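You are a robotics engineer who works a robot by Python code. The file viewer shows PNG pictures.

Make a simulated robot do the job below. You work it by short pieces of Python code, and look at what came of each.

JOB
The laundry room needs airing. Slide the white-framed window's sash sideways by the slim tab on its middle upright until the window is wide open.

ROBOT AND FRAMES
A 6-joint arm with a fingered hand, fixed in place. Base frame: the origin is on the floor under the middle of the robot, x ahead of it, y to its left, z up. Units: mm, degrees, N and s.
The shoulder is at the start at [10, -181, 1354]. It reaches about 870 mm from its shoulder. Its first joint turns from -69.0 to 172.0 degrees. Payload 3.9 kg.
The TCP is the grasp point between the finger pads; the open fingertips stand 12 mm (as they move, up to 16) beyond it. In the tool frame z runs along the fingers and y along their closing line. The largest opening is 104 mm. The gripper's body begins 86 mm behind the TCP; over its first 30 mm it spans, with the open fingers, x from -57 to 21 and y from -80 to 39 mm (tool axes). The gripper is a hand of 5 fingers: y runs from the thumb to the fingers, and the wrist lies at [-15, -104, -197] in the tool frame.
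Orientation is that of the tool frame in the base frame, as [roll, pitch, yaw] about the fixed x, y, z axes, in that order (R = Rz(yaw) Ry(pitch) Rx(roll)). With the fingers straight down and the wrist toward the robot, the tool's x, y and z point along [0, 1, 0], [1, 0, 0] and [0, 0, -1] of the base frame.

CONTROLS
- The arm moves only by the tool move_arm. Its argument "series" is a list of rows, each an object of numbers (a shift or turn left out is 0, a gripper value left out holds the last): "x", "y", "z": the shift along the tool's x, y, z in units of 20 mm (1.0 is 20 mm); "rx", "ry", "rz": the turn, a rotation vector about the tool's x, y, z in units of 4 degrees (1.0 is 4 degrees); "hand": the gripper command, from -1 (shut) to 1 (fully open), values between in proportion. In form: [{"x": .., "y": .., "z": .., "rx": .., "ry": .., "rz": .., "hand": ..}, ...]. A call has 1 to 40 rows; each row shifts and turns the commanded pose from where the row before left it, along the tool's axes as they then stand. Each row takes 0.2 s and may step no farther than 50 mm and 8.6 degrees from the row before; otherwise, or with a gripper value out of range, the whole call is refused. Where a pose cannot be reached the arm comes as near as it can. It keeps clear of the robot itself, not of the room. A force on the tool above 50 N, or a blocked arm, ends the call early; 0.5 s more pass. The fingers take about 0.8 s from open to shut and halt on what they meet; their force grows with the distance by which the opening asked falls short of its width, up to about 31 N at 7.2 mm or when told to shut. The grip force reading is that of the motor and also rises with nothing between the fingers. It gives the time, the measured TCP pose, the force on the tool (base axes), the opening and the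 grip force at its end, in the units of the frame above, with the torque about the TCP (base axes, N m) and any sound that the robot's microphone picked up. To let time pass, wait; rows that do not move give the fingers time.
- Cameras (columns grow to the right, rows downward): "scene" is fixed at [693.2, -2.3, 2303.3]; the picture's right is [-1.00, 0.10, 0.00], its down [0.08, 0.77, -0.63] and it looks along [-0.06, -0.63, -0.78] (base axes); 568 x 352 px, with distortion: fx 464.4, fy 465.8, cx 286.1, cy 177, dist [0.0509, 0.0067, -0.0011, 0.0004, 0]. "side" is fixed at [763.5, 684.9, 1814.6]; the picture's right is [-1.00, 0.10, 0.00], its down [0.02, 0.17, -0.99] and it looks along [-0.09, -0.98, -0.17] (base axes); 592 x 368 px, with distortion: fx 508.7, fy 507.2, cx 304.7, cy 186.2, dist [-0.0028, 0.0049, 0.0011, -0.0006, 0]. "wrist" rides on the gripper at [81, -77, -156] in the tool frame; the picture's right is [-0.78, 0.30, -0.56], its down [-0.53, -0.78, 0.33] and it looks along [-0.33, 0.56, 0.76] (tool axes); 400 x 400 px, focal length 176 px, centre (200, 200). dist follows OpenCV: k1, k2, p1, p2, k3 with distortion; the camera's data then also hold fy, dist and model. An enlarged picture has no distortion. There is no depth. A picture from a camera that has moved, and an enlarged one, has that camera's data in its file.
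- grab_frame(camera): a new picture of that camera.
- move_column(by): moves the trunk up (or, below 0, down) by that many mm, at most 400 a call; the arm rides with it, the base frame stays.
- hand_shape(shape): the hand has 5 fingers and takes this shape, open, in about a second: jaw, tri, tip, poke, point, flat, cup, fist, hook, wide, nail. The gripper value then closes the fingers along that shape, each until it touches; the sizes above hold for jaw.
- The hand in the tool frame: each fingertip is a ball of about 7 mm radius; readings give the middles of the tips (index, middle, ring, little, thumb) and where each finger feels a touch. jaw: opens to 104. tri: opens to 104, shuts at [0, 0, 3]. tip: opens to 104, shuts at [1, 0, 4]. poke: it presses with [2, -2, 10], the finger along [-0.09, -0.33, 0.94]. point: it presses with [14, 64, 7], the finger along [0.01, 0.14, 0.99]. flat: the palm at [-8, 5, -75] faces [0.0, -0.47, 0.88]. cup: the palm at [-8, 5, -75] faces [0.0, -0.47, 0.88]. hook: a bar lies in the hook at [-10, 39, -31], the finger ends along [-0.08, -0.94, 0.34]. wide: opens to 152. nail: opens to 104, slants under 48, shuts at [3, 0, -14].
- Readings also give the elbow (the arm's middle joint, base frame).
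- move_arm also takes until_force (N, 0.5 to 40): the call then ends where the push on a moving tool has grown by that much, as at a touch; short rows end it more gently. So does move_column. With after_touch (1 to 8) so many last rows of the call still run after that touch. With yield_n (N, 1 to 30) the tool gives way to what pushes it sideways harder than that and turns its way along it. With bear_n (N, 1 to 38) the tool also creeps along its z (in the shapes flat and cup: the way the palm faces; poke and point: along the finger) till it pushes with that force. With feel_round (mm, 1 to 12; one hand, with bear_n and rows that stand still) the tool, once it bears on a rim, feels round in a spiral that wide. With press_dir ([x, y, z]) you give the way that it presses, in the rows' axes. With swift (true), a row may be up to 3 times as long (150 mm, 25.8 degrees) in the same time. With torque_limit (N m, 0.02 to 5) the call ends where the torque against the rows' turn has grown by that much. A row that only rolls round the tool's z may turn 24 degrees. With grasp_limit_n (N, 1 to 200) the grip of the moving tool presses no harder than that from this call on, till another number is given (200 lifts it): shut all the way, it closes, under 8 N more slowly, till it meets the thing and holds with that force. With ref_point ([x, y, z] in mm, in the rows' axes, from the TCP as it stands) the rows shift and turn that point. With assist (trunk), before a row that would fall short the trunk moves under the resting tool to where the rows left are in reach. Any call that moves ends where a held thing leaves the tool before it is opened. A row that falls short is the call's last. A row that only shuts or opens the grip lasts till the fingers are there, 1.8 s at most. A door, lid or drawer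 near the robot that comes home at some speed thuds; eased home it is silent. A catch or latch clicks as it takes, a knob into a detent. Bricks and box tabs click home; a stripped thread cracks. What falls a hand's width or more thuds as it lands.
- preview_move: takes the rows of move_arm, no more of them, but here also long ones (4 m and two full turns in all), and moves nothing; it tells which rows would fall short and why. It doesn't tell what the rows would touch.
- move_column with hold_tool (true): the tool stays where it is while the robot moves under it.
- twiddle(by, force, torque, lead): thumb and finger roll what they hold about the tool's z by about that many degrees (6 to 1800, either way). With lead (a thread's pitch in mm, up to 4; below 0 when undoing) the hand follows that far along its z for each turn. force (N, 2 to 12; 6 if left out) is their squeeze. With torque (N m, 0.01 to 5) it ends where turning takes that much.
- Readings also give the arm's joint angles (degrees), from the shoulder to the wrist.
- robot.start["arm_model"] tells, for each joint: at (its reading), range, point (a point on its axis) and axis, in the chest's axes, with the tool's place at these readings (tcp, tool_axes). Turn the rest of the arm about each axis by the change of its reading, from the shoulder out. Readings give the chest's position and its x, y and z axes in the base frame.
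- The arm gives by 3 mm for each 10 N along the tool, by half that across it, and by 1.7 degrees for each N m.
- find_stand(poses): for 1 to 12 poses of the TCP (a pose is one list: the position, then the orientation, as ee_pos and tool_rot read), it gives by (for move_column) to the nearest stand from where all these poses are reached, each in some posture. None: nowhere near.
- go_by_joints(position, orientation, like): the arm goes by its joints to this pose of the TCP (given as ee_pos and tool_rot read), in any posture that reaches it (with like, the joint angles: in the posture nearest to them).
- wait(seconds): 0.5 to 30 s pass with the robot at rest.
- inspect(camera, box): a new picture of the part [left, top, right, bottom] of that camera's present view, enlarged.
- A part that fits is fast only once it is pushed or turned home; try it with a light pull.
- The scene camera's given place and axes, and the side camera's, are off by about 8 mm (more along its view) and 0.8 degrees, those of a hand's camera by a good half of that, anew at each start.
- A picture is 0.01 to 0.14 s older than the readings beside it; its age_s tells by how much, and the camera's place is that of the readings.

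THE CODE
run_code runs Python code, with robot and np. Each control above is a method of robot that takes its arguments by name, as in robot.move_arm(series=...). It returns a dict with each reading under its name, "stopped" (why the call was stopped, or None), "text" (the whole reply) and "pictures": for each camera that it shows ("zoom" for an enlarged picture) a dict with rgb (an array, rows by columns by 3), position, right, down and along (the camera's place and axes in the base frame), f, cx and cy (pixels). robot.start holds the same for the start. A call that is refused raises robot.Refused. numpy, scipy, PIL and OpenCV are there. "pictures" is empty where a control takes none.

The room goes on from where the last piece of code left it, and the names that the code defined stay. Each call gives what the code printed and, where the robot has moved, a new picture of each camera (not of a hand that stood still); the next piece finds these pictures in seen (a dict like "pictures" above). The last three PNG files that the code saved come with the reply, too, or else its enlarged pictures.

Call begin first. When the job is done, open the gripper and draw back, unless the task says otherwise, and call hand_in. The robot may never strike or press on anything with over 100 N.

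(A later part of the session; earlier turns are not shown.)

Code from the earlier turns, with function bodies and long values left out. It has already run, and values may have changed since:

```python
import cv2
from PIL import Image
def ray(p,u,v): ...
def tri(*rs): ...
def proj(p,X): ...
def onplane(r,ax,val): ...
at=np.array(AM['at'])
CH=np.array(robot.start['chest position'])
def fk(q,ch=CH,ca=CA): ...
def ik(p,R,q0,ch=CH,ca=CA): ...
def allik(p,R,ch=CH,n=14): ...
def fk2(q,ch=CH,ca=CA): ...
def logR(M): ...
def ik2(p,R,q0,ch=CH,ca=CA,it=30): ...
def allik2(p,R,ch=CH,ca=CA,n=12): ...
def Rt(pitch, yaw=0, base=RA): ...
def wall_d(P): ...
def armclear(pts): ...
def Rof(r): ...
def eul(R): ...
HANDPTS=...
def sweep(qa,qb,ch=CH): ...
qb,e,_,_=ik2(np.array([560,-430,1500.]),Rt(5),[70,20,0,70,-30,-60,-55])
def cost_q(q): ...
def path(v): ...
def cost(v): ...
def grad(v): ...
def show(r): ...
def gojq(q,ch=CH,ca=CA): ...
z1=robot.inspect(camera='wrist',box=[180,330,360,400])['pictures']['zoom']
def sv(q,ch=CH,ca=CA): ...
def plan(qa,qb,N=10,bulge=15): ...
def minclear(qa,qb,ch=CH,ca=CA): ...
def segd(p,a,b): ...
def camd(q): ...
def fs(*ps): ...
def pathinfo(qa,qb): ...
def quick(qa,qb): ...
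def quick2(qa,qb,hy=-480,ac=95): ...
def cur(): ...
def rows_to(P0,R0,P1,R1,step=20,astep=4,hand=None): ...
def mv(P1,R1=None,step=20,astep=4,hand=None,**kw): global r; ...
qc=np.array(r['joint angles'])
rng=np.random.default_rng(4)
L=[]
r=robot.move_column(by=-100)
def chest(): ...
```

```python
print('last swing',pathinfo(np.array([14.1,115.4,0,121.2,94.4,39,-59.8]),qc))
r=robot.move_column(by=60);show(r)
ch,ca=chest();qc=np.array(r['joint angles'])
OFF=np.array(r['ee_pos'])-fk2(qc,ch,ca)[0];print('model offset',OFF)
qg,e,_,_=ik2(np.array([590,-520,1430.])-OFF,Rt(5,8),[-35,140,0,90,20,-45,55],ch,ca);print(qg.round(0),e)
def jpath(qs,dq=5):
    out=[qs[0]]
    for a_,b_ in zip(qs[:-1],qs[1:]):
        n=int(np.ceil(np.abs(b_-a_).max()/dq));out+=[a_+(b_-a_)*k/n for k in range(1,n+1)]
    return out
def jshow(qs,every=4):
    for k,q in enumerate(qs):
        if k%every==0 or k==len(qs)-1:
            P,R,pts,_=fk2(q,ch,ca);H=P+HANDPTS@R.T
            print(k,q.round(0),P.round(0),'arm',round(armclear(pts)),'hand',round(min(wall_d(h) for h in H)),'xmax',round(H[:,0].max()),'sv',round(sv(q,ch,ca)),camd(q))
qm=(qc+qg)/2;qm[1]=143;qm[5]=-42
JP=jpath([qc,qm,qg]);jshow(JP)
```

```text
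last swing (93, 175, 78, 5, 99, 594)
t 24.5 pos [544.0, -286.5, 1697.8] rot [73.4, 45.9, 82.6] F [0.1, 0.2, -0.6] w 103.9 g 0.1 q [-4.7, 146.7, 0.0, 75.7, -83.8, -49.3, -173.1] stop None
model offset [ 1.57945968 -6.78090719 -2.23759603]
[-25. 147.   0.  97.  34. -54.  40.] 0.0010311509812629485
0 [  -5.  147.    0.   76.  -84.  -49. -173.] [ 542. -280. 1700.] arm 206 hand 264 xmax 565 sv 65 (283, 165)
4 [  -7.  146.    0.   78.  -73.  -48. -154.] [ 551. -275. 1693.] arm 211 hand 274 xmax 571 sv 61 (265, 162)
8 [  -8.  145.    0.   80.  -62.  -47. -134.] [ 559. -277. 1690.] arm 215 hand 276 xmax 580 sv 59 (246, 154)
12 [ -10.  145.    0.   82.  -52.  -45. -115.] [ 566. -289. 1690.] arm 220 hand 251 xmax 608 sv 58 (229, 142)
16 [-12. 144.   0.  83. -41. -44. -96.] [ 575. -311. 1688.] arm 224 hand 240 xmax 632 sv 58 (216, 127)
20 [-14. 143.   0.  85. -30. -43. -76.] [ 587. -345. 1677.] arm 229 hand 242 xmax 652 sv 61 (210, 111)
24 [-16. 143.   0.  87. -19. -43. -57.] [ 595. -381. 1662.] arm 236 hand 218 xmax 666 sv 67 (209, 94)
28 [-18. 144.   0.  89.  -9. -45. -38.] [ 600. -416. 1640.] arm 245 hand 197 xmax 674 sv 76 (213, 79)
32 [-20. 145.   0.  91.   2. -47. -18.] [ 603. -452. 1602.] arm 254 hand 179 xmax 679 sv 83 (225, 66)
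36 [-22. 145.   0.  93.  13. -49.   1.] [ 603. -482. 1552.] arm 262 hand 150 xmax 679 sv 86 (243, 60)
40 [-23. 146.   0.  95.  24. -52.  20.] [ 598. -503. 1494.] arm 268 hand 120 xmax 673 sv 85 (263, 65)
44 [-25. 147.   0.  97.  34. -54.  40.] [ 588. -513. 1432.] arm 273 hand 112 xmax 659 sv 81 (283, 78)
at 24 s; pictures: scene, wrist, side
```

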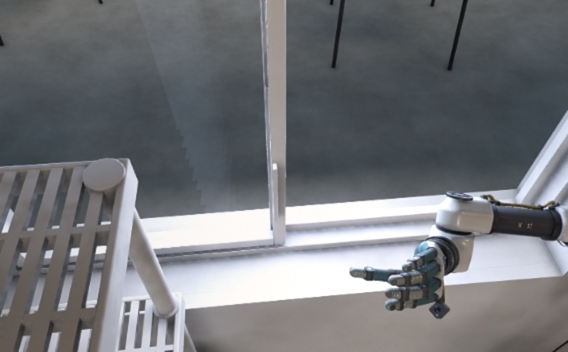

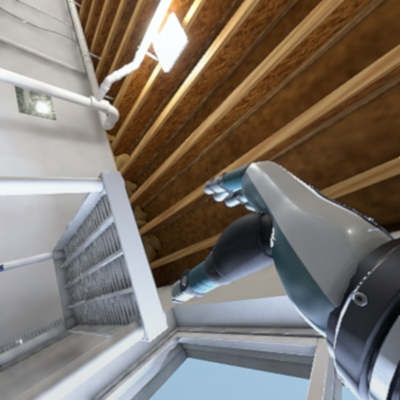

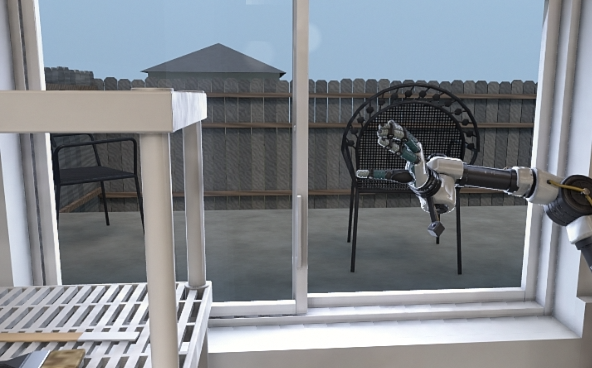

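```python
r=robot.move_column(by=float(r['trunk travel left (down, up)'][1]));show(r)
ch,ca=chest();qc=np.array(r['joint angles'])
OFF=np.array(r['ee_pos'])-fk2(qc,ch,ca)[0]
qg,e,_,_=ik2(np.array([590,-535,1430.])-OFF,Rt(5,8),[-35,140,0,90,20,-45,55],ch,ca);print(qg.round(0),e)
qm=(qc+qg)/2;qm[1]=141;qm[5]=-42
JP=jpath([qc,qm,qg],6);jshow(JP,6)
def jrows(JP):
    P0,R0=cur();rows=[]
    for q in JP[1:]:
        P,R,_,_=fk2(q,ch,ca);P=P+OFF
        rows+=rows_to(P0,R0,P,R,40,8);P0,R0=P,R
    return rows
rows=jrows(JP);print(len(rows))
pv=robot.preview_move(series=rows[:40]);print(pv['text'])
if pv['text'].startswith('every row'):
    r=robot.move_arm(series=rows[:40]);show(r)
    if len(rows)>40 and not r['stopped']: r=robot.move_arm(series=rows[40:]);show(r)
```

```text
t 25.6 pos [544.2, -286.7, 1737.8] rot [73.4, 45.9, 82.6] F [0.3, -0.8, -0.3] w 103.9 g 0.1 q [-5.3, 147.0, 0.0, 75.0, -83.9, -49.3, -172.4] stop None
[-29. 143.   0.  97.  29. -55.  43.] 0.21216969341790468
0 [  -5.  147.    0.   75.  -84.  -49. -172.] [ 542. -281. 1740.] arm 206 hand 263 xmax 565 sv 65 (283, 165)
6 [  -9.  145.    0.   79.  -65.  -47. -137.] [ 560. -282. 1721.] arm 214 hand 275 xmax 579 sv 59 (248, 155)
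12 [ -13.  143.    0.   82.  -46.  -44. -101.] [ 577. -311. 1710.] arm 221 hand 234 xmax 630 sv 58 (219, 131)
18 [-17. 141.   0.  86. -28. -42. -65.] [ 599. -376. 1681.] arm 229 hand 219 xmax 666 sv 61 (210, 101)
24 [-21. 142.   0.  90.  -9. -46. -29.] [ 607. -441. 1636.] arm 239 hand 180 xmax 680 sv 78 (217, 73)
30 [-25. 142.   0.  93.  10. -51.   7.] [ 605. -500. 1546.] arm 246 hand 129 xmax 682 sv 88 (249, 61)
36 [-29. 143.   0.  97.  29. -55.  43.] [ 588. -529. 1432.] arm 253 hand 96 xmax 658 sv 84 (286, 81)
65
every row is in reach
fingertips at the last pose, as now bent (base frame): [[641.0, -442.0, 1656.0], [650.0, -430.0, 1648.0], [655.0, -419.0, 1636.0], [649.0, -410.0, 1614.0], [563.0, -362.0, 1691.0]]
t 34.1 pos [602.5, -400.2, 1669.3] rot [-23.0, -31.5, -121.2] F [0.3, 1.9, -0.8] w 103.9 g 0.0 q [-18.2, 141.3, 0.0, 87.3, -21.5, -43.2, -53.2] stop None
t 40.2 pos [587.5, -534.5, 1430.5] rot [-178.3, 85.3, 99.8] F [-0.2, 0.2, 0.4] w 103.9 g 0.0 q [-28.4, 142.3, 0.0, 97.4, 27.9, -55.6, 42.1] stop None
at 40 s; pictures: scene, wrist, side
```

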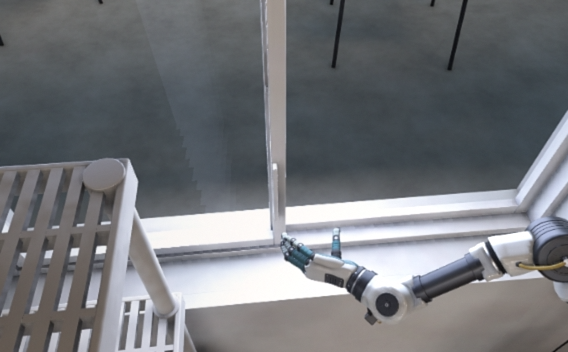

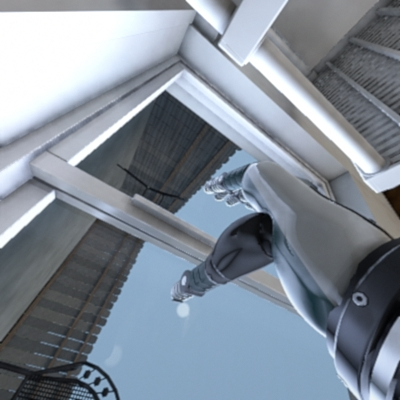

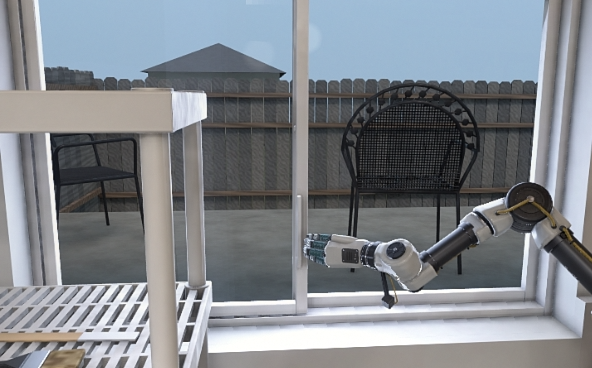

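```python
def tips():
    P,R=cur();return P+np.array(r['fingertips'])@R.T
print(tips().round(1))
W2=seen['wrist']
z2=robot.inspect(camera='wrist',box=[100,160,230,290])['pictures']['zoom']
z3=robot.inspect(camera='scene',box=[250,150,360,280])['pictures']['zoom']
z4=robot.inspect(camera='side',box=[270,185,370,285])['pictures']['zoom']
for nm,z in (('w',z2),('sc',z3),('si',z4)):
    print(nm,[proj(z,t).tolist() for t in tips()],'tab',proj(z,[654,-625,1362]),proj(z,[654,-625,1558]))
print('z1',proj(z1,[654,-625,1362]),proj(z1,[654,-625,1558]))
```

```text
[[ 644.5 -529.  1424. ]
 [ 646.8 -531.2 1441.5]
 [ 646.2 -528.1 1458.6]
 [ 641.7 -510.5 1474.7]
 [ 528.8 -544.2 1430.4]]
w [[331.8, 96.2], [363.5, 117.1], [399.8, 135.0], [457.8, 143.1], [240.1, 411.0]] tab [131.7 117.1] [424.4 282.8]
sc [[228.9, 247.4], [225.8, 233.8], [226.7, 225.7], [234.7, 233.4], [368.2, 215.3]] tab [208.1 191.9] [204.3  50.9]
si [[242.7, 265.8], [239.0, 239.8], [240.2, 216.4], [249.7, 200.0], [409.1, 245.0]] tab [216.7 307.8] [216.1  42.4]
z1 [ 49.5 349.3] [306.4 289.4]
at 40 s; pictures: 058_zoom.png, 059_zoom.png, 060_zoom.png
```

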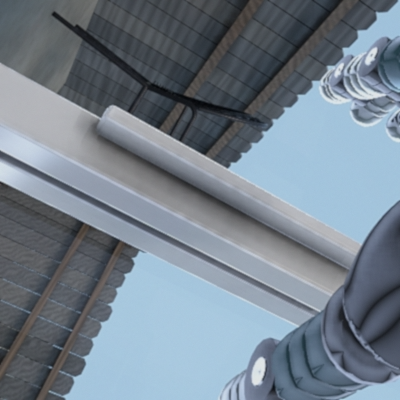

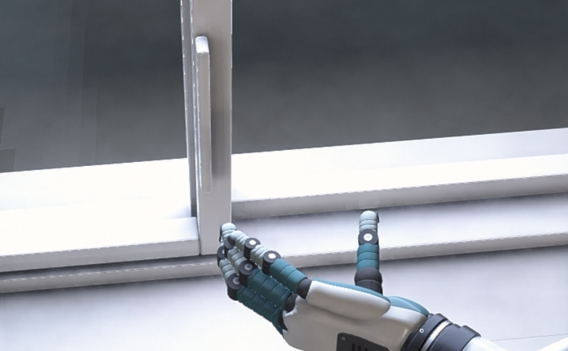

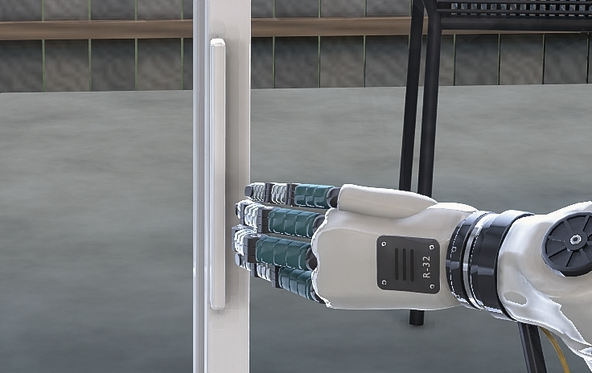

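```python
print('bottom front, wrist pair',tri(ray(z1,45,367),ray(z2,109,109)))
print('bottom front, z1+side',tri(ray(z1,45,367),ray(z4,217,306)))
print('bottom front, z2+side',tri(ray(z2,109,109),ray(z4,217,306)))
print('bottom front, z2+scene',tri(ray(z2,109,109),ray(z3,207,190)))
print('top front, z1+side',tri(ray(z1,304,308),ray(z4,217,44)))
for x in (649,):
    print('z1 on x',x,[onplane(ray(z1,*uv),0,x) for uv in ((44,370),(48,397),(306,313),(318,342))])
    print('z2 on x',x,[onplane(ray(z2,*uv),0,x) for uv in ((103,116),(97,132),(345,246),(345,268))])
print('stile right edge z2',[onplane(ray(z2,*uv),0,631) for uv in ((0,127),(300,283),(0,158),(290,303))])
print('side widths',[onplane(ray(z4,*uv),1,-632) for uv in ((210,150),(225,150))],[onplane(ray(z4,*uv),1,-652) for uv in ((193,150),(207,150),(250,150))])
big=cv2.resize(z2['rgb'][60:260,40:240],None,fx=4,fy=4,interpolation=cv2.INTER_CUBIC);Image.fromarray(big).save('a.png')
```

```text
bottom front, wrist pair (array([ 665.5, -644.4, 1351.1]), [1.6, 1.6])
bottom front, z1+side (array([ 652.8, -635.2, 1357.9]), [1.9, 1.9])
bottom front, z2+side (array([ 654.7, -633.9, 1355. ]), [5.3, 5.3])
bottom front, z2+scene (array([ 655.6, -633.4, 1350.8]), [1.4, 1.4])
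top front, z1+side (array([ 653. , -636. , 1553.3]), [1.5, 1.5])
z1 on x 649 [array([ 649. , -633.6, 1355.9]), array([ 649. , -650.6, 1354.5]), array([ 649. , -635.8, 1550.8]), array([ 649. , -654.6, 1552.3])]
z2 on x 649 [array([ 649. , -629.4, 1349.9]), array([ 649. , -645.3, 1351.1]), array([ 649. , -624.9, 1498.8]), array([ 649. , -645.4, 1513.7])]
stile right edge z2 [array([ 631. , -655.1, 1311.2]), array([ 631. , -654.1, 1491.2]), array([ 631. , -685.6, 1315.4]), array([ 631. , -682.9, 1501.8])]
side widths [array([ 658., -632., 1478.]), array([ 647.2, -632. , 1477.8])] [array([ 668.8, -652. , 1473.2]), array([ 658.6, -652. , 1473. ]), array([ 627.1, -652. , 1472.2])]
at 40 s; pictures: a.png
```

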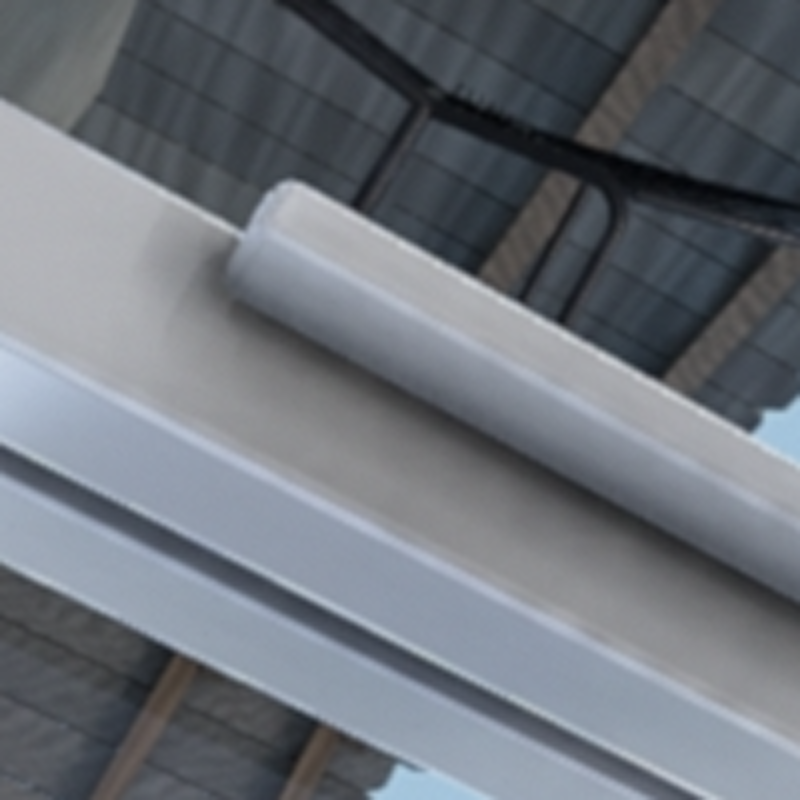

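```python
for hv in (0.0,-0.3,-0.6,-0.8,-0.35):
    r=robot.move_arm(series=[{'hand':hv},{},{}]);print(hv,r['width'],r['fingertips'])
ch,ca=chest();qc=np.array(r['joint angles']);OFF=np.array(r['ee_pos'])-fk2(qc,ch,ca)[0]
for z in (1400,1420):
  for pit,yaw in ((5,0),(5,3),(5,6),(0,3)):
    print(z,pit,yaw,[(ik2(np.array([653,y,z])-OFF,Rt(pit,yaw),qc,ch,ca)[0].round(0).tolist(),round(ik2(np.array([653,y,z])-OFF,Rt(pit,yaw),qc,ch,ca)[1],1)) for y in (-605,-640)])
```

```text
0.0 50.9 [[5.6, 32.9, 3.7], [-11.4, 32.4, 3.7], [-26.2, 33.6, 0.6], [-41.9, 35.8, -12.0], [-0.7, -32.7, 2.6]]
-0.3 33.7 [[5.9, 25.7, 4.8], [-11.1, 24.5, 3.8], [-26.9, 25.7, -0.1], [-42.2, 28.2, -12.6], [0.0, -26.3, 3.0]]
-0.6 20.7 [[5.3, 17.2, 3.5], [-10.8, 18.0, 3.5], [-27.5, 18.2, 0.6], [-42.7, 19.5, -12.7], [0.5, -17.9, 3.0]]
-0.8 10.5 [[6.2, 12.3, 4.0], [-10.8, 12.4, 4.0], [-26.5, 13.2, 0.1], [-42.4, 14.3, -12.7], [0.4, -12.2, 3.0]]
-0.35 34.5 [[6.3, 24.0, 4.1], [-10.8, 24.2, 4.5], [-26.8, 24.0, -0.1], [-42.8, 26.1, -11.8], [-0.5, -25.0, 3.3]]
1400 5 0 [([-50.0, 147.0, 0.0, 67.0, 41.0, -45.0, 42.0], np.float64(24.3)), ([-53.0, 147.0, 0.0, 60.0, 41.0, -40.0, 40.0], np.float64(0.1))]
1400 5 3 [([-48.0, 147.0, 0.0, 69.0, 36.0, -43.0, 43.0], np.float64(1.2)), ([-51.0, 145.0, 0.0, 62.0, 35.0, -38.0, 42.0], np.float64(0.1))]
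1400 5 6 [([-47.0, 145.0, 0.0, 70.0, 31.0, -41.0, 45.0], np.float64(0.0)), ([-49.0, 143.0, 0.0, 64.0, 30.0, -36.0, 45.0], np.float64(0.0))]
1400 0 3 [([-50.0, 147.0, 0.0, 69.0, 31.0, -47.0, 45.0], np.float64(0.0)), ([-52.0, 144.0, 0.0, 62.0, 29.0, -42.0, 45.0], np.float64(0.0))]
1420 5 0 [([-48.0, 147.0, 0.0, 66.0, 43.0, -44.0, 39.0], np.float64(31.0)), ([-51.0, 147.0, 0.0, 59.0, 43.0, -39.0, 37.0], np.float64(1.2))]
1420 5 3 [([-47.0, 147.0, 0.0, 68.0, 39.0, -42.0, 41.0], np.float64(8.0)), ([-49.0, 145.0, 0.0, 61.0, 38.0, -37.0, 39.0], np.float64(0.1))]
1420 5 6 [([-45.0, 146.0, 0.0, 70.0, 34.0, -40.0, 42.0], np.float64(0.0)), ([-48.0, 143.0, 0.0, 63.0, 33.0, -35.0, 42.0], np.float64(0.0))]
1420 0 3 [([-48.0, 147.0, 0.0, 68.0, 33.0, -45.0, 43.0], np.float64(1.0)), ([-51.0, 145.0, 0.0, 62.0, 31.0, -40.0, 42.0], np.float64(0.1))]
at 47 s; pictures: scene, wrist, side
```

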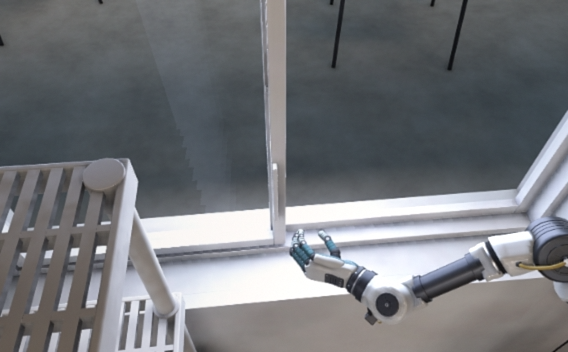

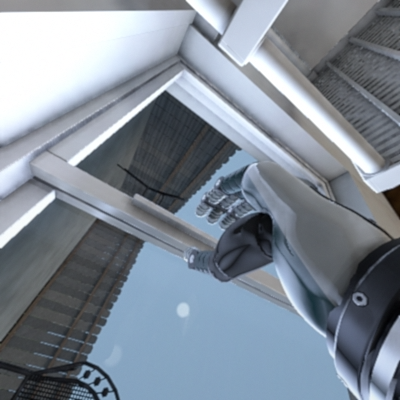

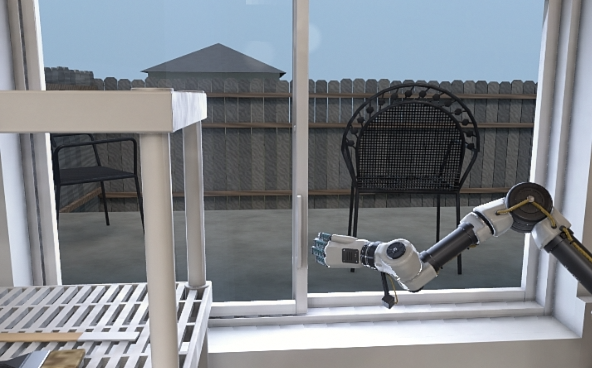

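```python
mv([620,-580,1412],Rt(3,7))
mv([653,-612,1410],Rt(3,4),step=12)
print(tips().round(1))
z5=robot.inspect(camera='wrist',box=[130,170,260,300])['pictures']['zoom']
z6=robot.inspect(camera='scene',box=[250,185,320,245])['pictures']['zoom']
z7=robot.inspect(camera='side',box=[270,220,350,280])['pictures']['zoom']
```

```text
t 48.2 pos [617.2, -582.0, 1414.2] rot [179.7, 86.8, 96.8] F [-0.9, 1.1, -0.3] w 34.5 g 0.1 q [-37.3, 142.0, 0.0, 84.5, 25.3, -49.7, 44.5] stop None
t 49.5 pos [656.3, -609.4, 1408.4] rot [175.7, 87.0, 89.5] F [0.0, 0.4, 0.8] w 34.5 g 0.0 q [-48.5, 146.7, 0.0, 67.8, 33.4, -43.1, 43.9] stop None
[[ 680.5 -611.6 1402. ]
 [ 680.7 -612.8 1419. ]
 [ 680.2 -609.1 1435.3]
 [ 681.5 -598.2 1451.9]
 [ 631.6 -614.4 1408.6]]
at 49 s; pictures: scene, wrist, side, 069_zoom.png, 070_zoom.png, 071_zoom.png
```

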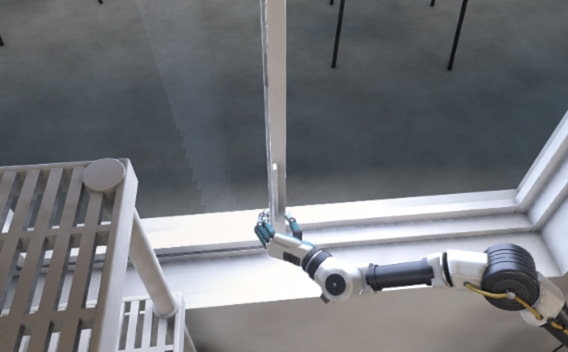

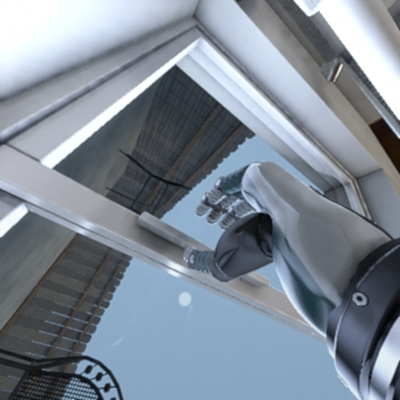

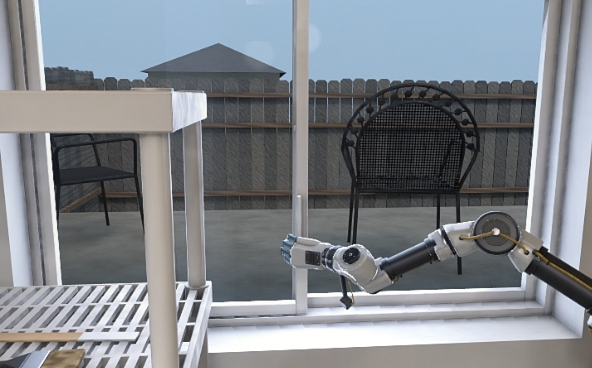

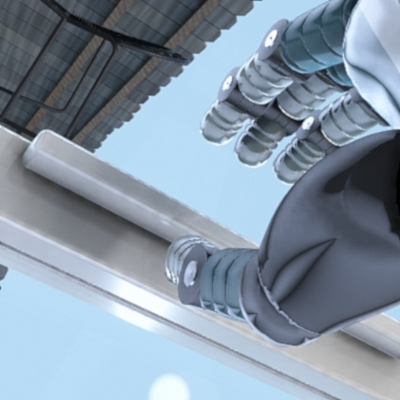

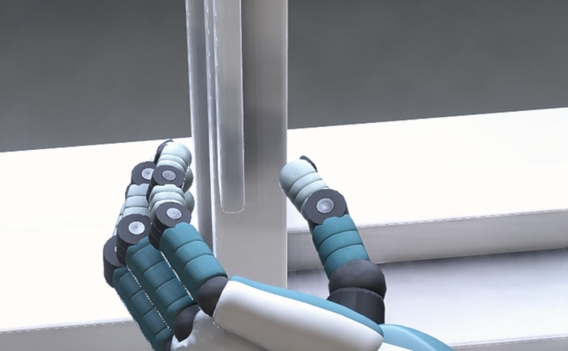

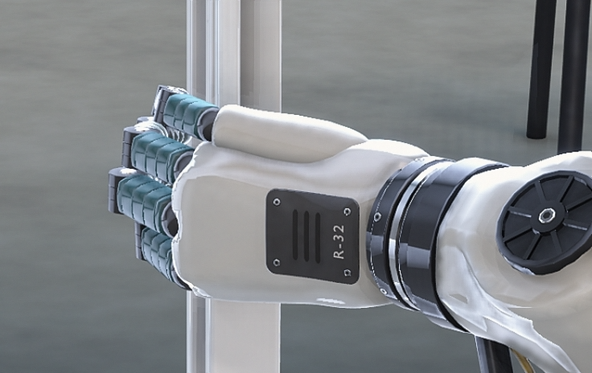

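```python
r=robot.move_arm(series=[{'hand':-0.5},{},{}]);show(r)
P,R=cur()
mv([655.5,-628,1410],Rt(3,3),step=6,until_force=3)
r=robot.wait(seconds=0.5);show(r)
if not r['stopped']:
    mv([655.5,-648,1410],Rt(3,2),step=2,until_force=3)
print(r['text']);print(tips().round(1))
z5=robot.inspect(camera='wrist',box=[130,170,260,300])['pictures']['zoom']
z6=robot.inspect(camera='scene',box=[250,180,320,240])['pictures']['zoom']
```

```text
t 50.8 pos [656.2, -609.5, 1408.4] rot [175.7, 87.0, 89.5] F [-0.9, -0.3, 1.2] w 25.9 g 0.1 q [-48.5, 146.7, 0.0, 67.7, 33.3, -43.1, 43.9] stop None
t 52.1 pos [655.7, -629.1, 1409.8] rot [-175.3, 87.0, 97.9] F [-0.4, 0.1, 0.5] w 26.5 g 0.1 q [-50.0, 145.6, 0.0, 63.8, 34.3, -40.3, 42.1] stop None
t 52.6 pos [655.8, -628.6, 1409.7] rot [-173.6, 87.0, 99.8] F [-0.2, 0.0, 0.5] w 26.5 g 0.0 q [-49.9, 145.6, 0.0, 63.9, 34.2, -40.3, 42.1] stop None
t 55.1 pos [654.6, -644.8, 1410.2] rot [-178.6, 86.7, 93.2] F [1.5, 1.8, 0.2] w 26.6 g 0.1 q [-52.2, 145.4, 0.0, 59.5, 36.7, -38.8, 40.6] stop stopped in row 10: the force on the tool changed by as much as was asked; the commanded pose now lies on the row's line, as far along as the tool got
time_s: 55.1
ee_pos: [654.6, -644.8, 1410.2]
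tool_rot: [-178.6, 86.7, 93.2]
force: [1.5, 1.8, 0.2]
ft_torque: [-0.01, 0.0, -0.01]
width: 26.6
grasp_force: 0.1
shape: jaw
fingertips: [[5.4, 20.3, 4.1], [-10.7, 20.6, 4.4], [-27.7, 20.6, -0.4], [-42.8, 22.8, -12.6], [0.1, -21.4, 2.5]]
touch: [-, -, -, -, [0.7, -23.8, 11.9]]
joint angles: [-52.2, 145.4, 0.0, 59.5, 36.7, -38.8, 40.6]
elbow: [242.1, -368.9, 1497.9]
joints allow a turn about the tool's z of: [40.0, -10.0]
trunk travel left (down, up): [-455.0, 2.0]
chest position: [-27.5, -3.6, 1350.9]
chest axes: [[1.0, 0.0001, -0.0016], [-0.0001, 1.0, 0.0034], [0.0016, -0.0034, 1.0]]
stopped in row 10: the force on the tool changed by as much as was asked; the commanded pose now lies on the row's line, as far along as the tool got
[[ 675.  -647.9 1404.5]
 [ 675.4 -649.2 1420.6]
 [ 675.3 -645.3 1437.8]
 [ 677.1 -634.  1453.6]
 [ 633.3 -648.  1410. ]]
at 55 s; pictures: scene, wrist, side, 077_zoom.png, 078_zoom.png
```

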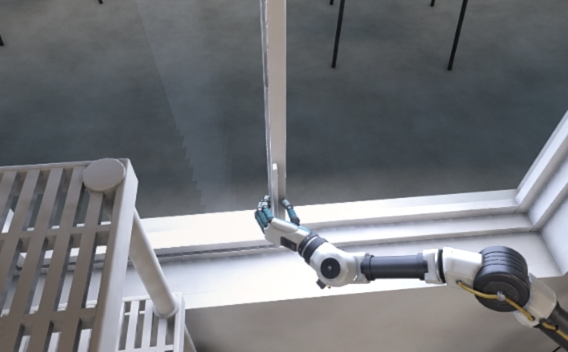

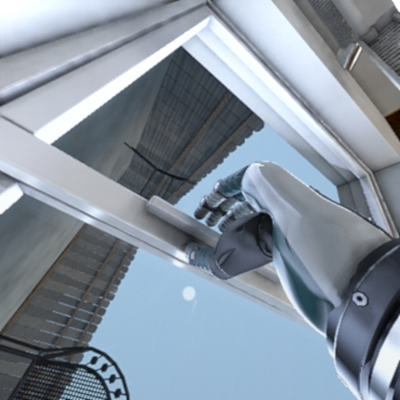

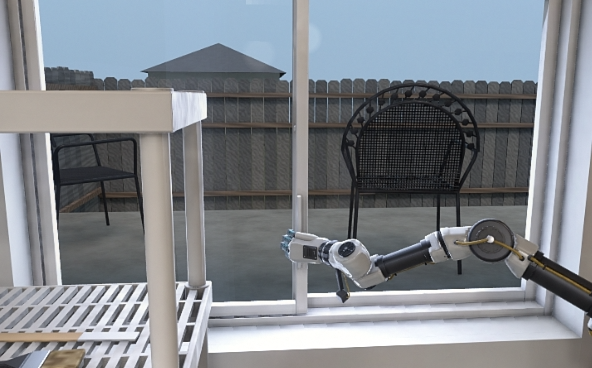

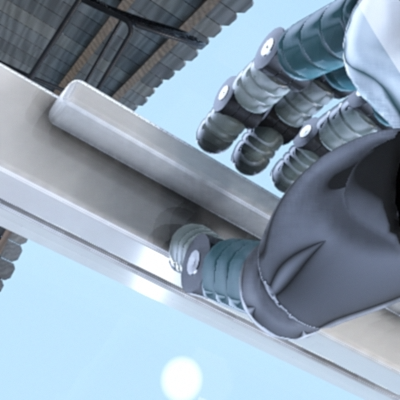

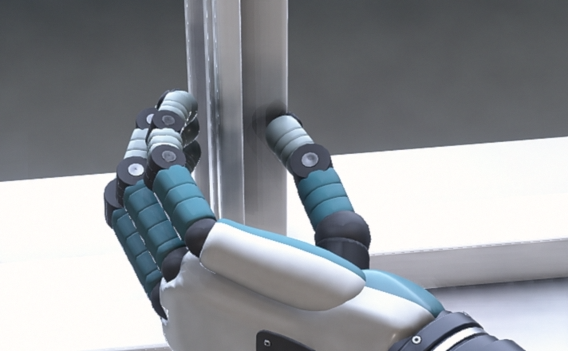

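```python
r=robot.move_arm(series=[{'z':-0.075},{}]);show(r)
r=robot.move_arm(series=[{'hand':-1},{},{}],grasp_limit_n=22);print(r['text']);print(tips().round(1))
z5=robot.inspect(camera='wrist',box=[130,170,260,300])['pictures']['zoom']
z6=robot.inspect(camera='scene',box=[250,180,320,240])['pictures']['zoom']
```

```text
t 55.7 pos [655.9, -645.4, 1410.3] rot [-178.6, 86.7, 93.2] F [-0.1, 0.2, 0.0] w 26.3 g 0.2 q [-52.0, 145.5, 0.0, 59.9, 36.6, -39.1, 40.8] stop None
time_s: 57.4
ee_pos: [657.4, -643.6, 1411.1]
tool_rot: [-175.1, 87.1, 96.8]
force: [3.8, -0.2, 2.0]
mean force: [2.67, 0.15, 0.49]
ft_torque: [-0.06, 0.1, 0.01]
width: 4.2
grasp_force: 21.7
shape: jaw
fingertips: [[8.9, 7.9, 4.5], [-12.0, 9.0, 3.3], [-26.9, 9.3, 0.0], [-42.6, 6.1, -12.2], [0.8, -10.2, 1.6]]
touch: [[8.5, 3.6, 4.0], [-12.1, 3.4, 3.5], [-27.8, 4.4, -0.8], [-42.9, 3.9, -6.8], [1.3, -6.0, 2.7]]
joint angles: [-51.9, 145.6, 0.0, 60.0, 36.4, -39.1, 40.6]
elbow: [240.7, -366.2, 1498.7]
joints allow a turn about the tool's z of: [40.0, -10.0]
trunk travel left (down, up): [-455.0, 2.0]
chest position: [-26.8, -5.2, 1352.4]
chest axes: [[1.0, 0.0001, -0.0029], [-0.0001, 1.0, 0.0036], [0.0029, -0.0036, 1.0]]
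[[ 665.4 -647.4 1402. ]
 [ 666.6 -647.2 1422.9]
 [ 666.9 -644.6 1437.9]
 [ 663.3 -633.4 1454.2]
 [ 647.3 -645.5 1410.3]]
at 57 s; pictures: scene, wrist, side, 082_zoom.png, 083_zoom.png
```

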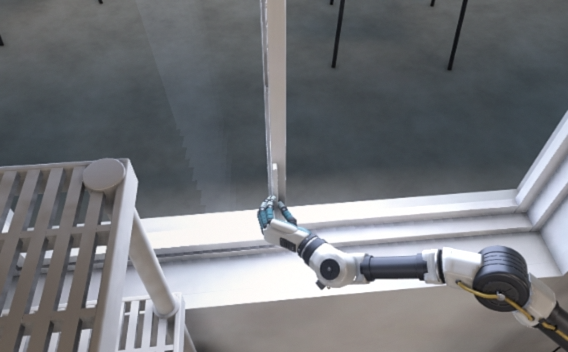

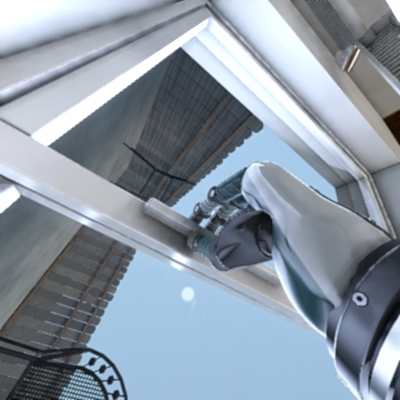

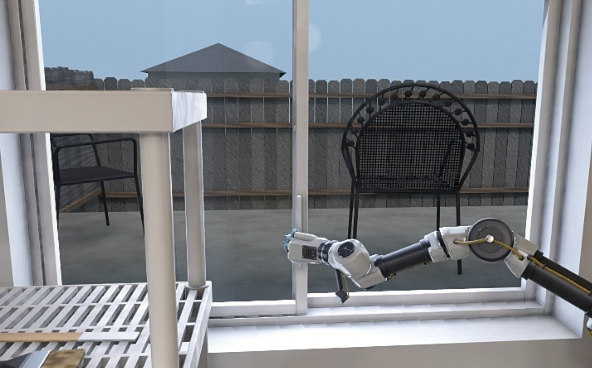

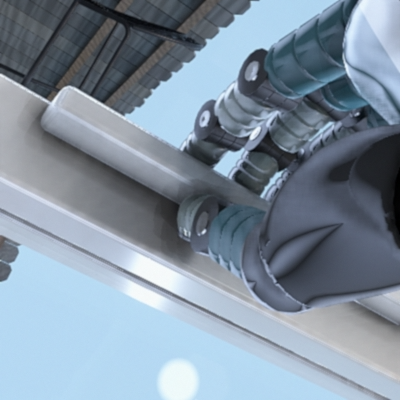

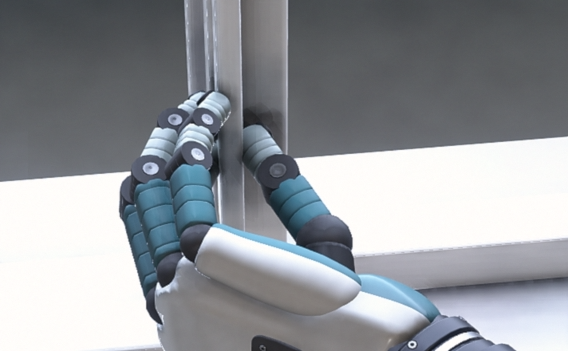

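```python
def sh(d,step=10,**kw):
    global r
    P,R=cur();r=robot.move_arm(series=rows_to(P,R,P+np.array(d,float),R,step)+[{},{}],**kw);show(r)
    print('  meanF',r.get('mean force'),'T',r['ft_torque'],'touch',r.get('touch'),'elbow',r['elbow'],'trunk',r['trunk travel left (down, up)'], r.get('sound'));return r
sh([-40,0,0],step=4,until_force=28)
print(r['text'])
z6=robot.inspect(camera='scene',box=[250,180,340,260])['pictures']['zoom']
```

```text
t 60.0 pos [620.6, -643.6, 1408.1] rot [-170.1, 87.1, 102.0] F [9.4, 0.1, 0.3] w 3.6 g 21.9 q [-42.5, 139.8, 0.0, 73.6, 28.0, -45.6, 41.5] stop None
  meanF [10.66, -0.26, -0.12] T [-0.08, 0.2, 0.13] touch [[1.2, 6.5, 5.4], [-9.8, 5.9, 4.3], [-28.5, 5.5, 0.0], [-43.3, 5.7, -6.9], [-0.9, -3.8, 2.6]] elbow [205.8, -393.6, 1517.9] trunk [-455.0, 2.0] None
time_s: 60.0
ee_pos: [620.6, -643.6, 1408.1]
tool_rot: [-170.1, 87.1, 102.0]
force: [9.4, 0.1, 0.3]
mean force: [10.66, -0.26, -0.12]
ft_torque: [-0.08, 0.2, 0.13]
width: 3.6
grasp_force: 21.9
shape: jaw
fingertips: [[1.0, 10.0, 5.2], [-10.8, 8.9, 3.0], [-28.3, 10.3, 0.1], [-41.9, 7.2, -13.3], [-1.1, -9.0, 1.5]]
touch: [[1.2, 6.5, 5.4], [-9.8, 5.9, 4.3], [-28.5, 5.5, 0.0], [-43.3, 5.7, -6.9], [-0.9, -3.8, 2.6]]
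joint angles: [-42.5, 139.8, 0.0, 73.6, 28.0, -45.6, 41.5]
elbow: [205.8, -393.6, 1517.9]
joints allow a turn about the tool's z of: [70.0, -30.0]
trunk travel left (down, up): [-455.0, 2.0]
chest position: [-23.6, -5.5, 1351.5]
chest axes: [[1.0, 0.0, -0.0046], [0.0, 1.0, 0.004], [0.0046, -0.004, 1.0]]
at 60 s; pictures: scene, wrist, side, 086_zoom.png
```

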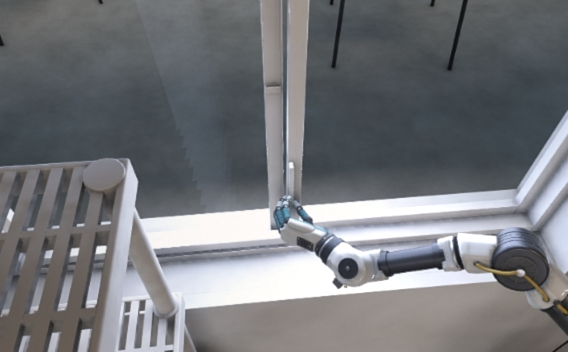

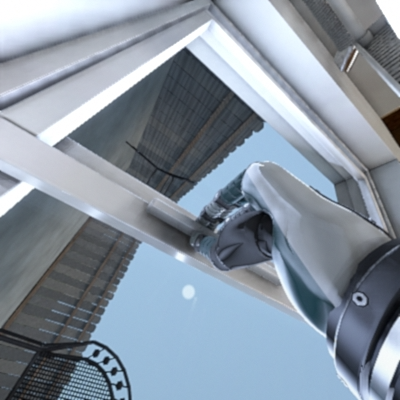

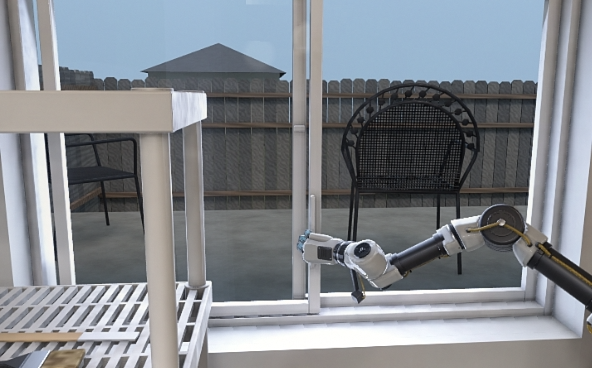

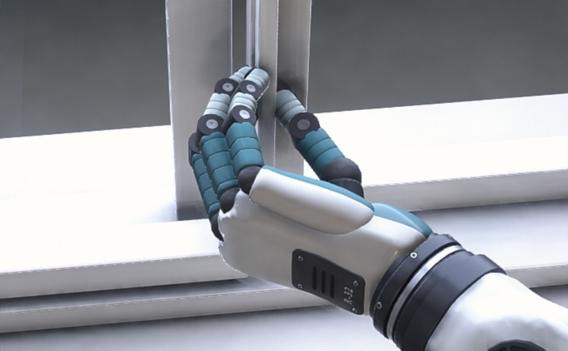

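```python
sh([-100,0,0],step=8,until_force=20)
def band(x,R=None,dzs=range(0,-460,-20),y=None,z=None):
    ch,ca=chest();qc=np.array(r['joint angles']);P,Rc=cur();OFF=P-fk2(qc,ch,ca)[0]
    down,up=r['trunk travel left (down, up)'];out=[]
    for dz in dzs:
        if dz<down or dz>up: continue
        c=ch+[0,0,dz]
        q,e,pts,_=ik2(np.array([x,P[1] if y is None else y,P[2] if z is None else z])-OFF,Rc if R is None else R,qc,c,ca)
        if e<1 and q[1]>100: out.append((dz,int(round(q[1])),int(round(armclear(pts)))))
    return out
for x in (520,470,420): print(x,band(x))
```

```text
t 64.6 pos [517.6, -642.6, 1411.2] rot [-167.1, 87.2, 105.0] F [11.4, -1.8, 1.6] w 2.7 g 21.8 q [-20.7, 119.9, 0.0, 97.4, 15.0, -60.0, 28.0] stop None
  meanF [11.32, -1.23, 2.6] T [-0.08, 0.29, 0.05] touch [[5.4, 4.5, 5.7], [-10.9, 5.2, 3.7], [-27.6, 5.5, 0.8], [-45.2, 4.6, -4.8], [0.4, -5.4, 1.7]] elbow [93.5, -468.4, 1496.6] trunk [-455.0, 2.0] None
520 [(0, 121, 163), (-20, 122, 166), (-40, 123, 170), (-60, 125, 174), (-80, 127, 179), (-100, 129, 184), (-120, 131, 190), (-140, 133, 197), (-160, 135, 200), (-180, 137, 200), (-200, 139, 200), (-220, 142, 200), (-240, 144, 200), (-260, 146, 200)]
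470 [(0, 104, 138), (-20, 106, 138), (-40, 109, 137), (-60, 111, 137), (-80, 114, 137), (-100, 117, 137), (-120, 120, 139), (-140, 123, 141), (-160, 126, 145), (-180, 129, 150), (-200, 132, 156), (-220, 135, 164), (-240, 138, 173), (-260, 140, 184), (-280, 143, 191), (-300, 145, 191)]
420 [(-100, 100, 113), (-120, 106, 107), (-140, 111, 104), (-160, 115, 102), (-180, 119, 103), (-200, 124, 107), (-220, 127, 113), (-240, 131, 121), (-260, 134, 131), (-280, 137, 143), (-300, 140, 156), (-320, 143, 170), (-340, 146, 172)]
at 65 s; pictures: scene, wrist, side
```

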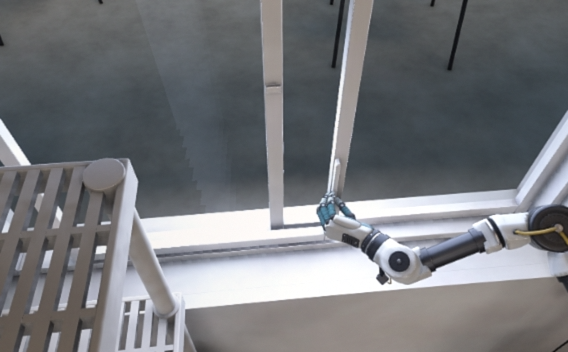

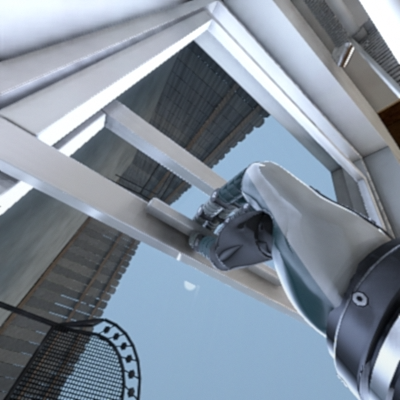

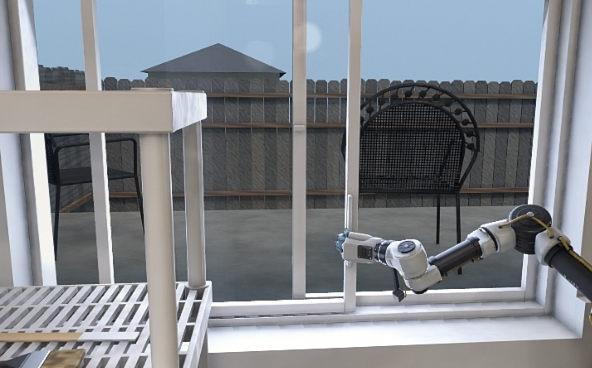

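```python
r=robot.move_arm(series=[{'hand':-0.45},{},{}]);show(r)
P,R=cur();xt=P[0]
sh([0,32,0],step=8,until_force=8)
mv([xt,-611,1485],Rt(3,0),step=15)
r=robot.move_column(by=-150,hold_tool=True);print(r['text'])
z6=robot.inspect(camera='scene',box=[300,150,390,240])['pictures']['zoom']
```

```text
t 66.6 pos [515.2, -642.7, 1409.9] rot [-167.1, 87.2, 105.0] F [-0.2, 0.2, 0.0] w 28.9 g 0.1 q [-21.2, 120.4, 0.0, 97.0, 15.4, -59.7, 28.4] stop None
t 68.4 pos [514.0, -611.5, 1411.0] rot [-179.6, 87.2, 92.0] F [0.3, 0.0, 0.1] w 28.9 g 0.1 q [-21.2, 123.3, 0.0, 102.0, 17.3, -64.8, 30.9] stop None
  meanF [-0.1, -0.01, -0.08] T [-0.01, -0.02, 0.0] touch None elbow [103.3, -456.9, 1512.8] trunk [-455.0, 2.0] None
t 70.0 pos [515.3, -610.0, 1483.1] rot [176.3, 86.7, 86.7] F [0.6, -0.8, 0.0] w 28.9 g 0.0 q [-16.2, 130.1, 0.0, 98.4, 28.0, -60.8, 25.5] stop None
time_s: 73.0
ee_pos: [516.6, -609.6, 1484.8]
tool_rot: [176.8, 86.8, 87.1]
force: [1.7, -0.4, -0.1]
ft_torque: [0.0, 0.0, 0.02]
width: 28.9
grasp_force: 0.2
shape: jaw
fingertips: [[5.4, 21.2, 3.7], [-10.7, 22.7, 4.1], [-28.6, 22.3, 0.4], [-41.6, 24.4, -11.9], [-0.6, -22.3, 3.7]]
joint angles: [-6.1, 143.5, 0.0, 84.9, 52.2, -49.6, 7.4]
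elbow: [101.2, -375.9, 1457.3]
trunk travel left (down, up): [-305.0, 152.0]
chest position: [-12.5, -4.2, 1202.1]
chest axes: [[0.998, 0.0002, -0.0627], [0.0, 1.0, 0.0035], [0.0627, -0.0035, 0.998]]
at 73 s; pictures: scene, wrist, side, 094_zoom.png
```

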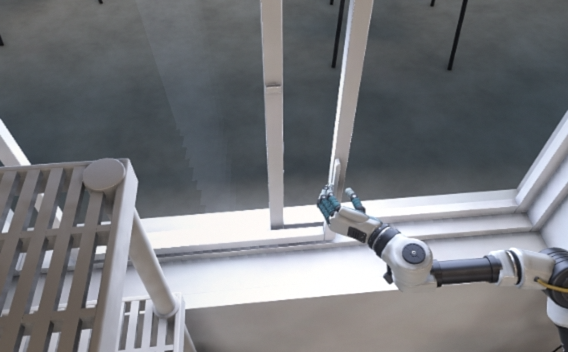

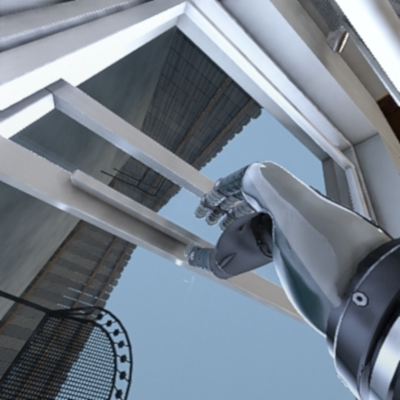

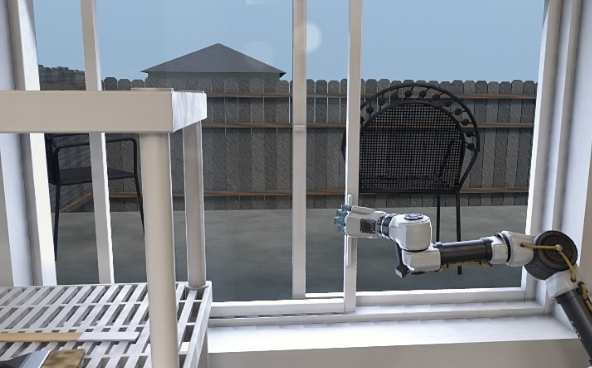

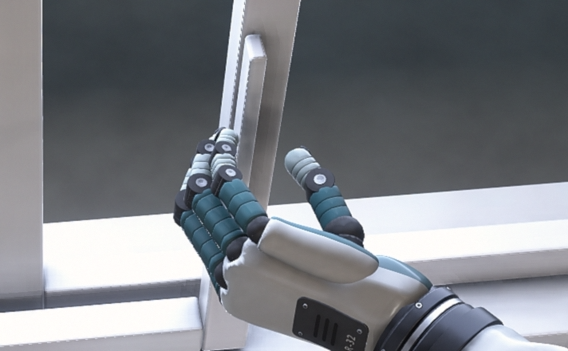

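```python
print(proj(z6,[518,-638,1553]),[proj(z6,t).tolist() for t in tips()])
mv([518,-630,1485],Rt(3,0),step=5,until_force=3)
r=robot.wait(seconds=0.5)
mv([518,-643,1485],Rt(3,0),step=2,until_force=3)
print(r.get('touch'))
r=robot.move_arm(series=[{'hand':-1},{},{}],grasp_limit_n=22);show(r);print(r.get('touch'),r.get('mean force'));print(tips().round(1))
for x in (450,420,400,380): print(x,band(x))
```

```text
[259.2  42.5] [[220.8, 163.3], [219.9, 144.5], [223.8, 128.3], [225.3, 129.6], [297.2, 150.3]]
t 74.3 pos [516.3, -631.0, 1484.1] rot [178.8, 87.2, 88.6] F [0.2, -0.3, -0.4] w 28.9 g 0.0 q [-7.6, 142.1, 0.0, 81.6, 51.4, -48.1, 5.9] stop None
t 76.7 pos [520.0, -644.4, 1485.4] rot [-178.8, 86.9, 91.2] F [0.5, 0.7, 0.1] w 28.9 g 0.1 q [-8.7, 141.5, 0.0, 78.9, 52.4, -46.0, 4.3] stop None
None
t 78.6 pos [519.5, -644.5, 1485.3] rot [-170.4, 87.0, 99.5] F [0.1, 0.4, -0.5] w 6.2 g 21.9 q [-8.6, 141.5, 0.0, 78.9, 52.5, -46.0, 3.9] stop None
[[6.2, 5.0, 2.5], [-10.4, 3.7, 3.6], [-27.8, 3.1, 0.9], [-43.4, 3.1, -8.0], [0.7, -6.0, 1.8]] [0.03, 0.34, 0.08]
[[ 528.1 -646.6 1479.2]
 [ 528.9 -648.1 1496.4]
 [ 528.8 -647.6 1512.8]
 [ 526.8 -634.8 1528.8]
 [ 508.7 -646.6 1485.2]]
450 [(0, 132, 151), (-20, 135, 160), (-40, 138, 171), (-60, 141, 183), (-80, 144, 197), (-100, 147, 203)]
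420 [(0, 128, 122), (-20, 131, 130), (-40, 135, 141), (-60, 138, 153), (-80, 141, 166), (-100, 144, 181), (-120, 147, 197)]
400 [(0, 125, 105), (-20, 129, 112), (-40, 132, 122), (-60, 136, 134), (-80, 139, 147), (-100, 142, 162), (-120, 145, 178)]
380 [(0, 121, 91), (-20, 126, 96), (-40, 130, 105), (-60, 134, 117), (-80, 137, 130), (-100, 141, 145), (-120, 144, 161), (-140, 147, 178)]
at 79 s; pictures: scene, wrist, side
```

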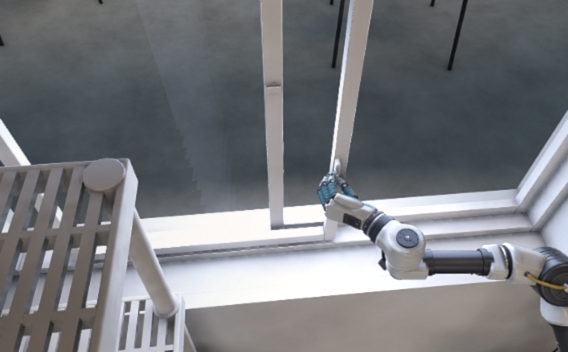

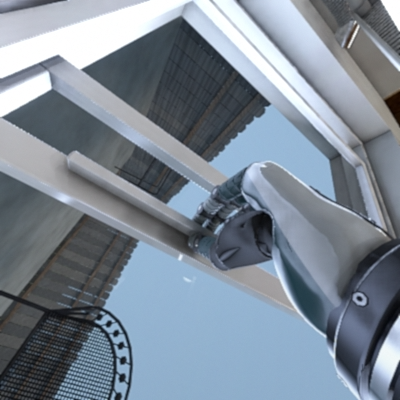

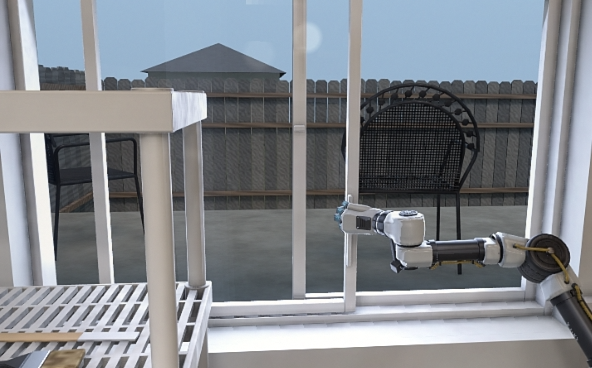

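```python
YG=-644.0
def sink(by,Rg=None,yg=None):
    global r
    r=robot.move_arm(series=[{'hand':-0.45},{},{}]);show(r)
    P,R=cur();Rg=R if Rg is None else Rg;yg=YG if yg is None else yg
    sh([0,8,0],step=4,until_force=8)
    r=robot.move_column(by=by,hold_tool=True,until_force=8);show(r)
    r=robot.wait(seconds=0.5)
    mv([xtab,yg,1485],Rg,step=2,astep=2,until_force=3)
    r=robot.wait(seconds=0.5)
    r=robot.move_arm(series=[{'hand':-1},{},{}],grasp_limit_n=22);show(r);print('  touch',r.get('touch'),r.get('mean force'),r['trunk travel left (down, up)'],r['chest position']);print(tips().round(1).tolist())
sh([-100,0,0],step=8,until_force=22)
xtab=tips()[[1,4],0].mean();print('xtab',xtab)
sink(-90,Rt(3,0))
for x in (380,340,320,300): print(x,band(x))
```

```text
t 83.2 pos [422.9, -643.4, 1483.2] rot [-167.4, 87.3, 102.8] F [10.2, -2.2, 5.2] w 6.1 g 21.6 q [14.3, 127.3, 0.0, 97.9, 44.3, -59.5, -7.0] stop None
  meanF [10.93, -1.57, 5.94] T [-0.12, 0.24, 0.06] touch [[6.1, 6.5, 4.4], [-10.6, 5.5, 3.5], [-26.8, 5.9, 1.3], [-42.9, 4.8, -6.2], [0.4, -2.4, 2.1]] elbow [19.5, -445.0, 1401.8] trunk [-305.0, 152.0] None
xtab 424.51865895821106
t 86.0 pos [422.7, -643.7, 1484.4] rot [-150.1, 87.1, 120.5] F [-0.4, 0.6, -0.4] w 29.6 g 0.0 q [13.4, 128.1, 0.0, 97.4, 45.3, -58.7, -7.6] stop None
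t 87.7 pos [420.1, -635.7, 1484.1] rot [-175.5, 87.0, 94.6] F [-0.1, 0.8, -0.4] w 29.6 g 0.0 q [14.2, 128.0, 0.0, 99.1, 44.5, -60.5, -5.5] stop None
  meanF [-0.02, -0.05, -0.12] T [-0.03, 0.03, -0.01] touch None elbow [18.5, -441.6, 1404.9] trunk [-306.0, 152.0] None
t 93.9 pos [420.6, -635.3, 1484.2] rot [-175.5, 87.0, 94.6] F [0.3, 1.1, -1.5] w 29.6 g 0.0 q [17.8, 141.3, 0.0, 85.6, 63.9, -51.9, -16.4] stop None
t 96.5 pos [422.2, -644.4, 1484.4] rot [176.6, 86.9, 86.7] F [1.1, -0.4, -0.2] w 29.6 g 0.0 q [16.8, 140.9, 0.0, 83.8, 63.9, -50.7, -16.7] stop None
t 99.4 pos [424.5, -643.8, 1485.5] rot [175.0, 87.1, 85.2] F [3.9, 0.1, 0.6] w 3.9 g 21.7 q [16.9, 140.8, 0.0, 83.9, 63.6, -50.6, -16.7] stop None
  touch [[9.0, 4.5, 4.4], [-11.3, 5.0, 2.9], [-26.4, 5.7, -0.1], [-42.7, 6.0, -7.5], [0.6, -5.5, 1.9]] [2.47, 0.0, 1.22] [-216.0, 242.0] [12.4, -3.0, 1111.2]
[[433.9, -647.9, 1476.6], [434.1, -646.5, 1496.9], [433.7, -645.1, 1512.9], [430.9, -633.0, 1528.6], [413.8, -646.2, 1485.4]]
380 [(0, 137, 136), (-20, 140, 152), (-40, 144, 168), (-60, 147, 186)]
340 [(0, 134, 108), (-20, 138, 123), (-40, 141, 139), (-60, 144, 157)]
320 [(0, 132, 96), (-20, 136, 111), (-40, 140, 127), (-60, 143, 145), (-80, 147, 164)]
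300 [(0, 131, 85), (-20, 135, 100), (-40, 139, 117), (-60, 143, 135), (-80, 146, 153)]
at 99 s; pictures: scene, wrist, side
```

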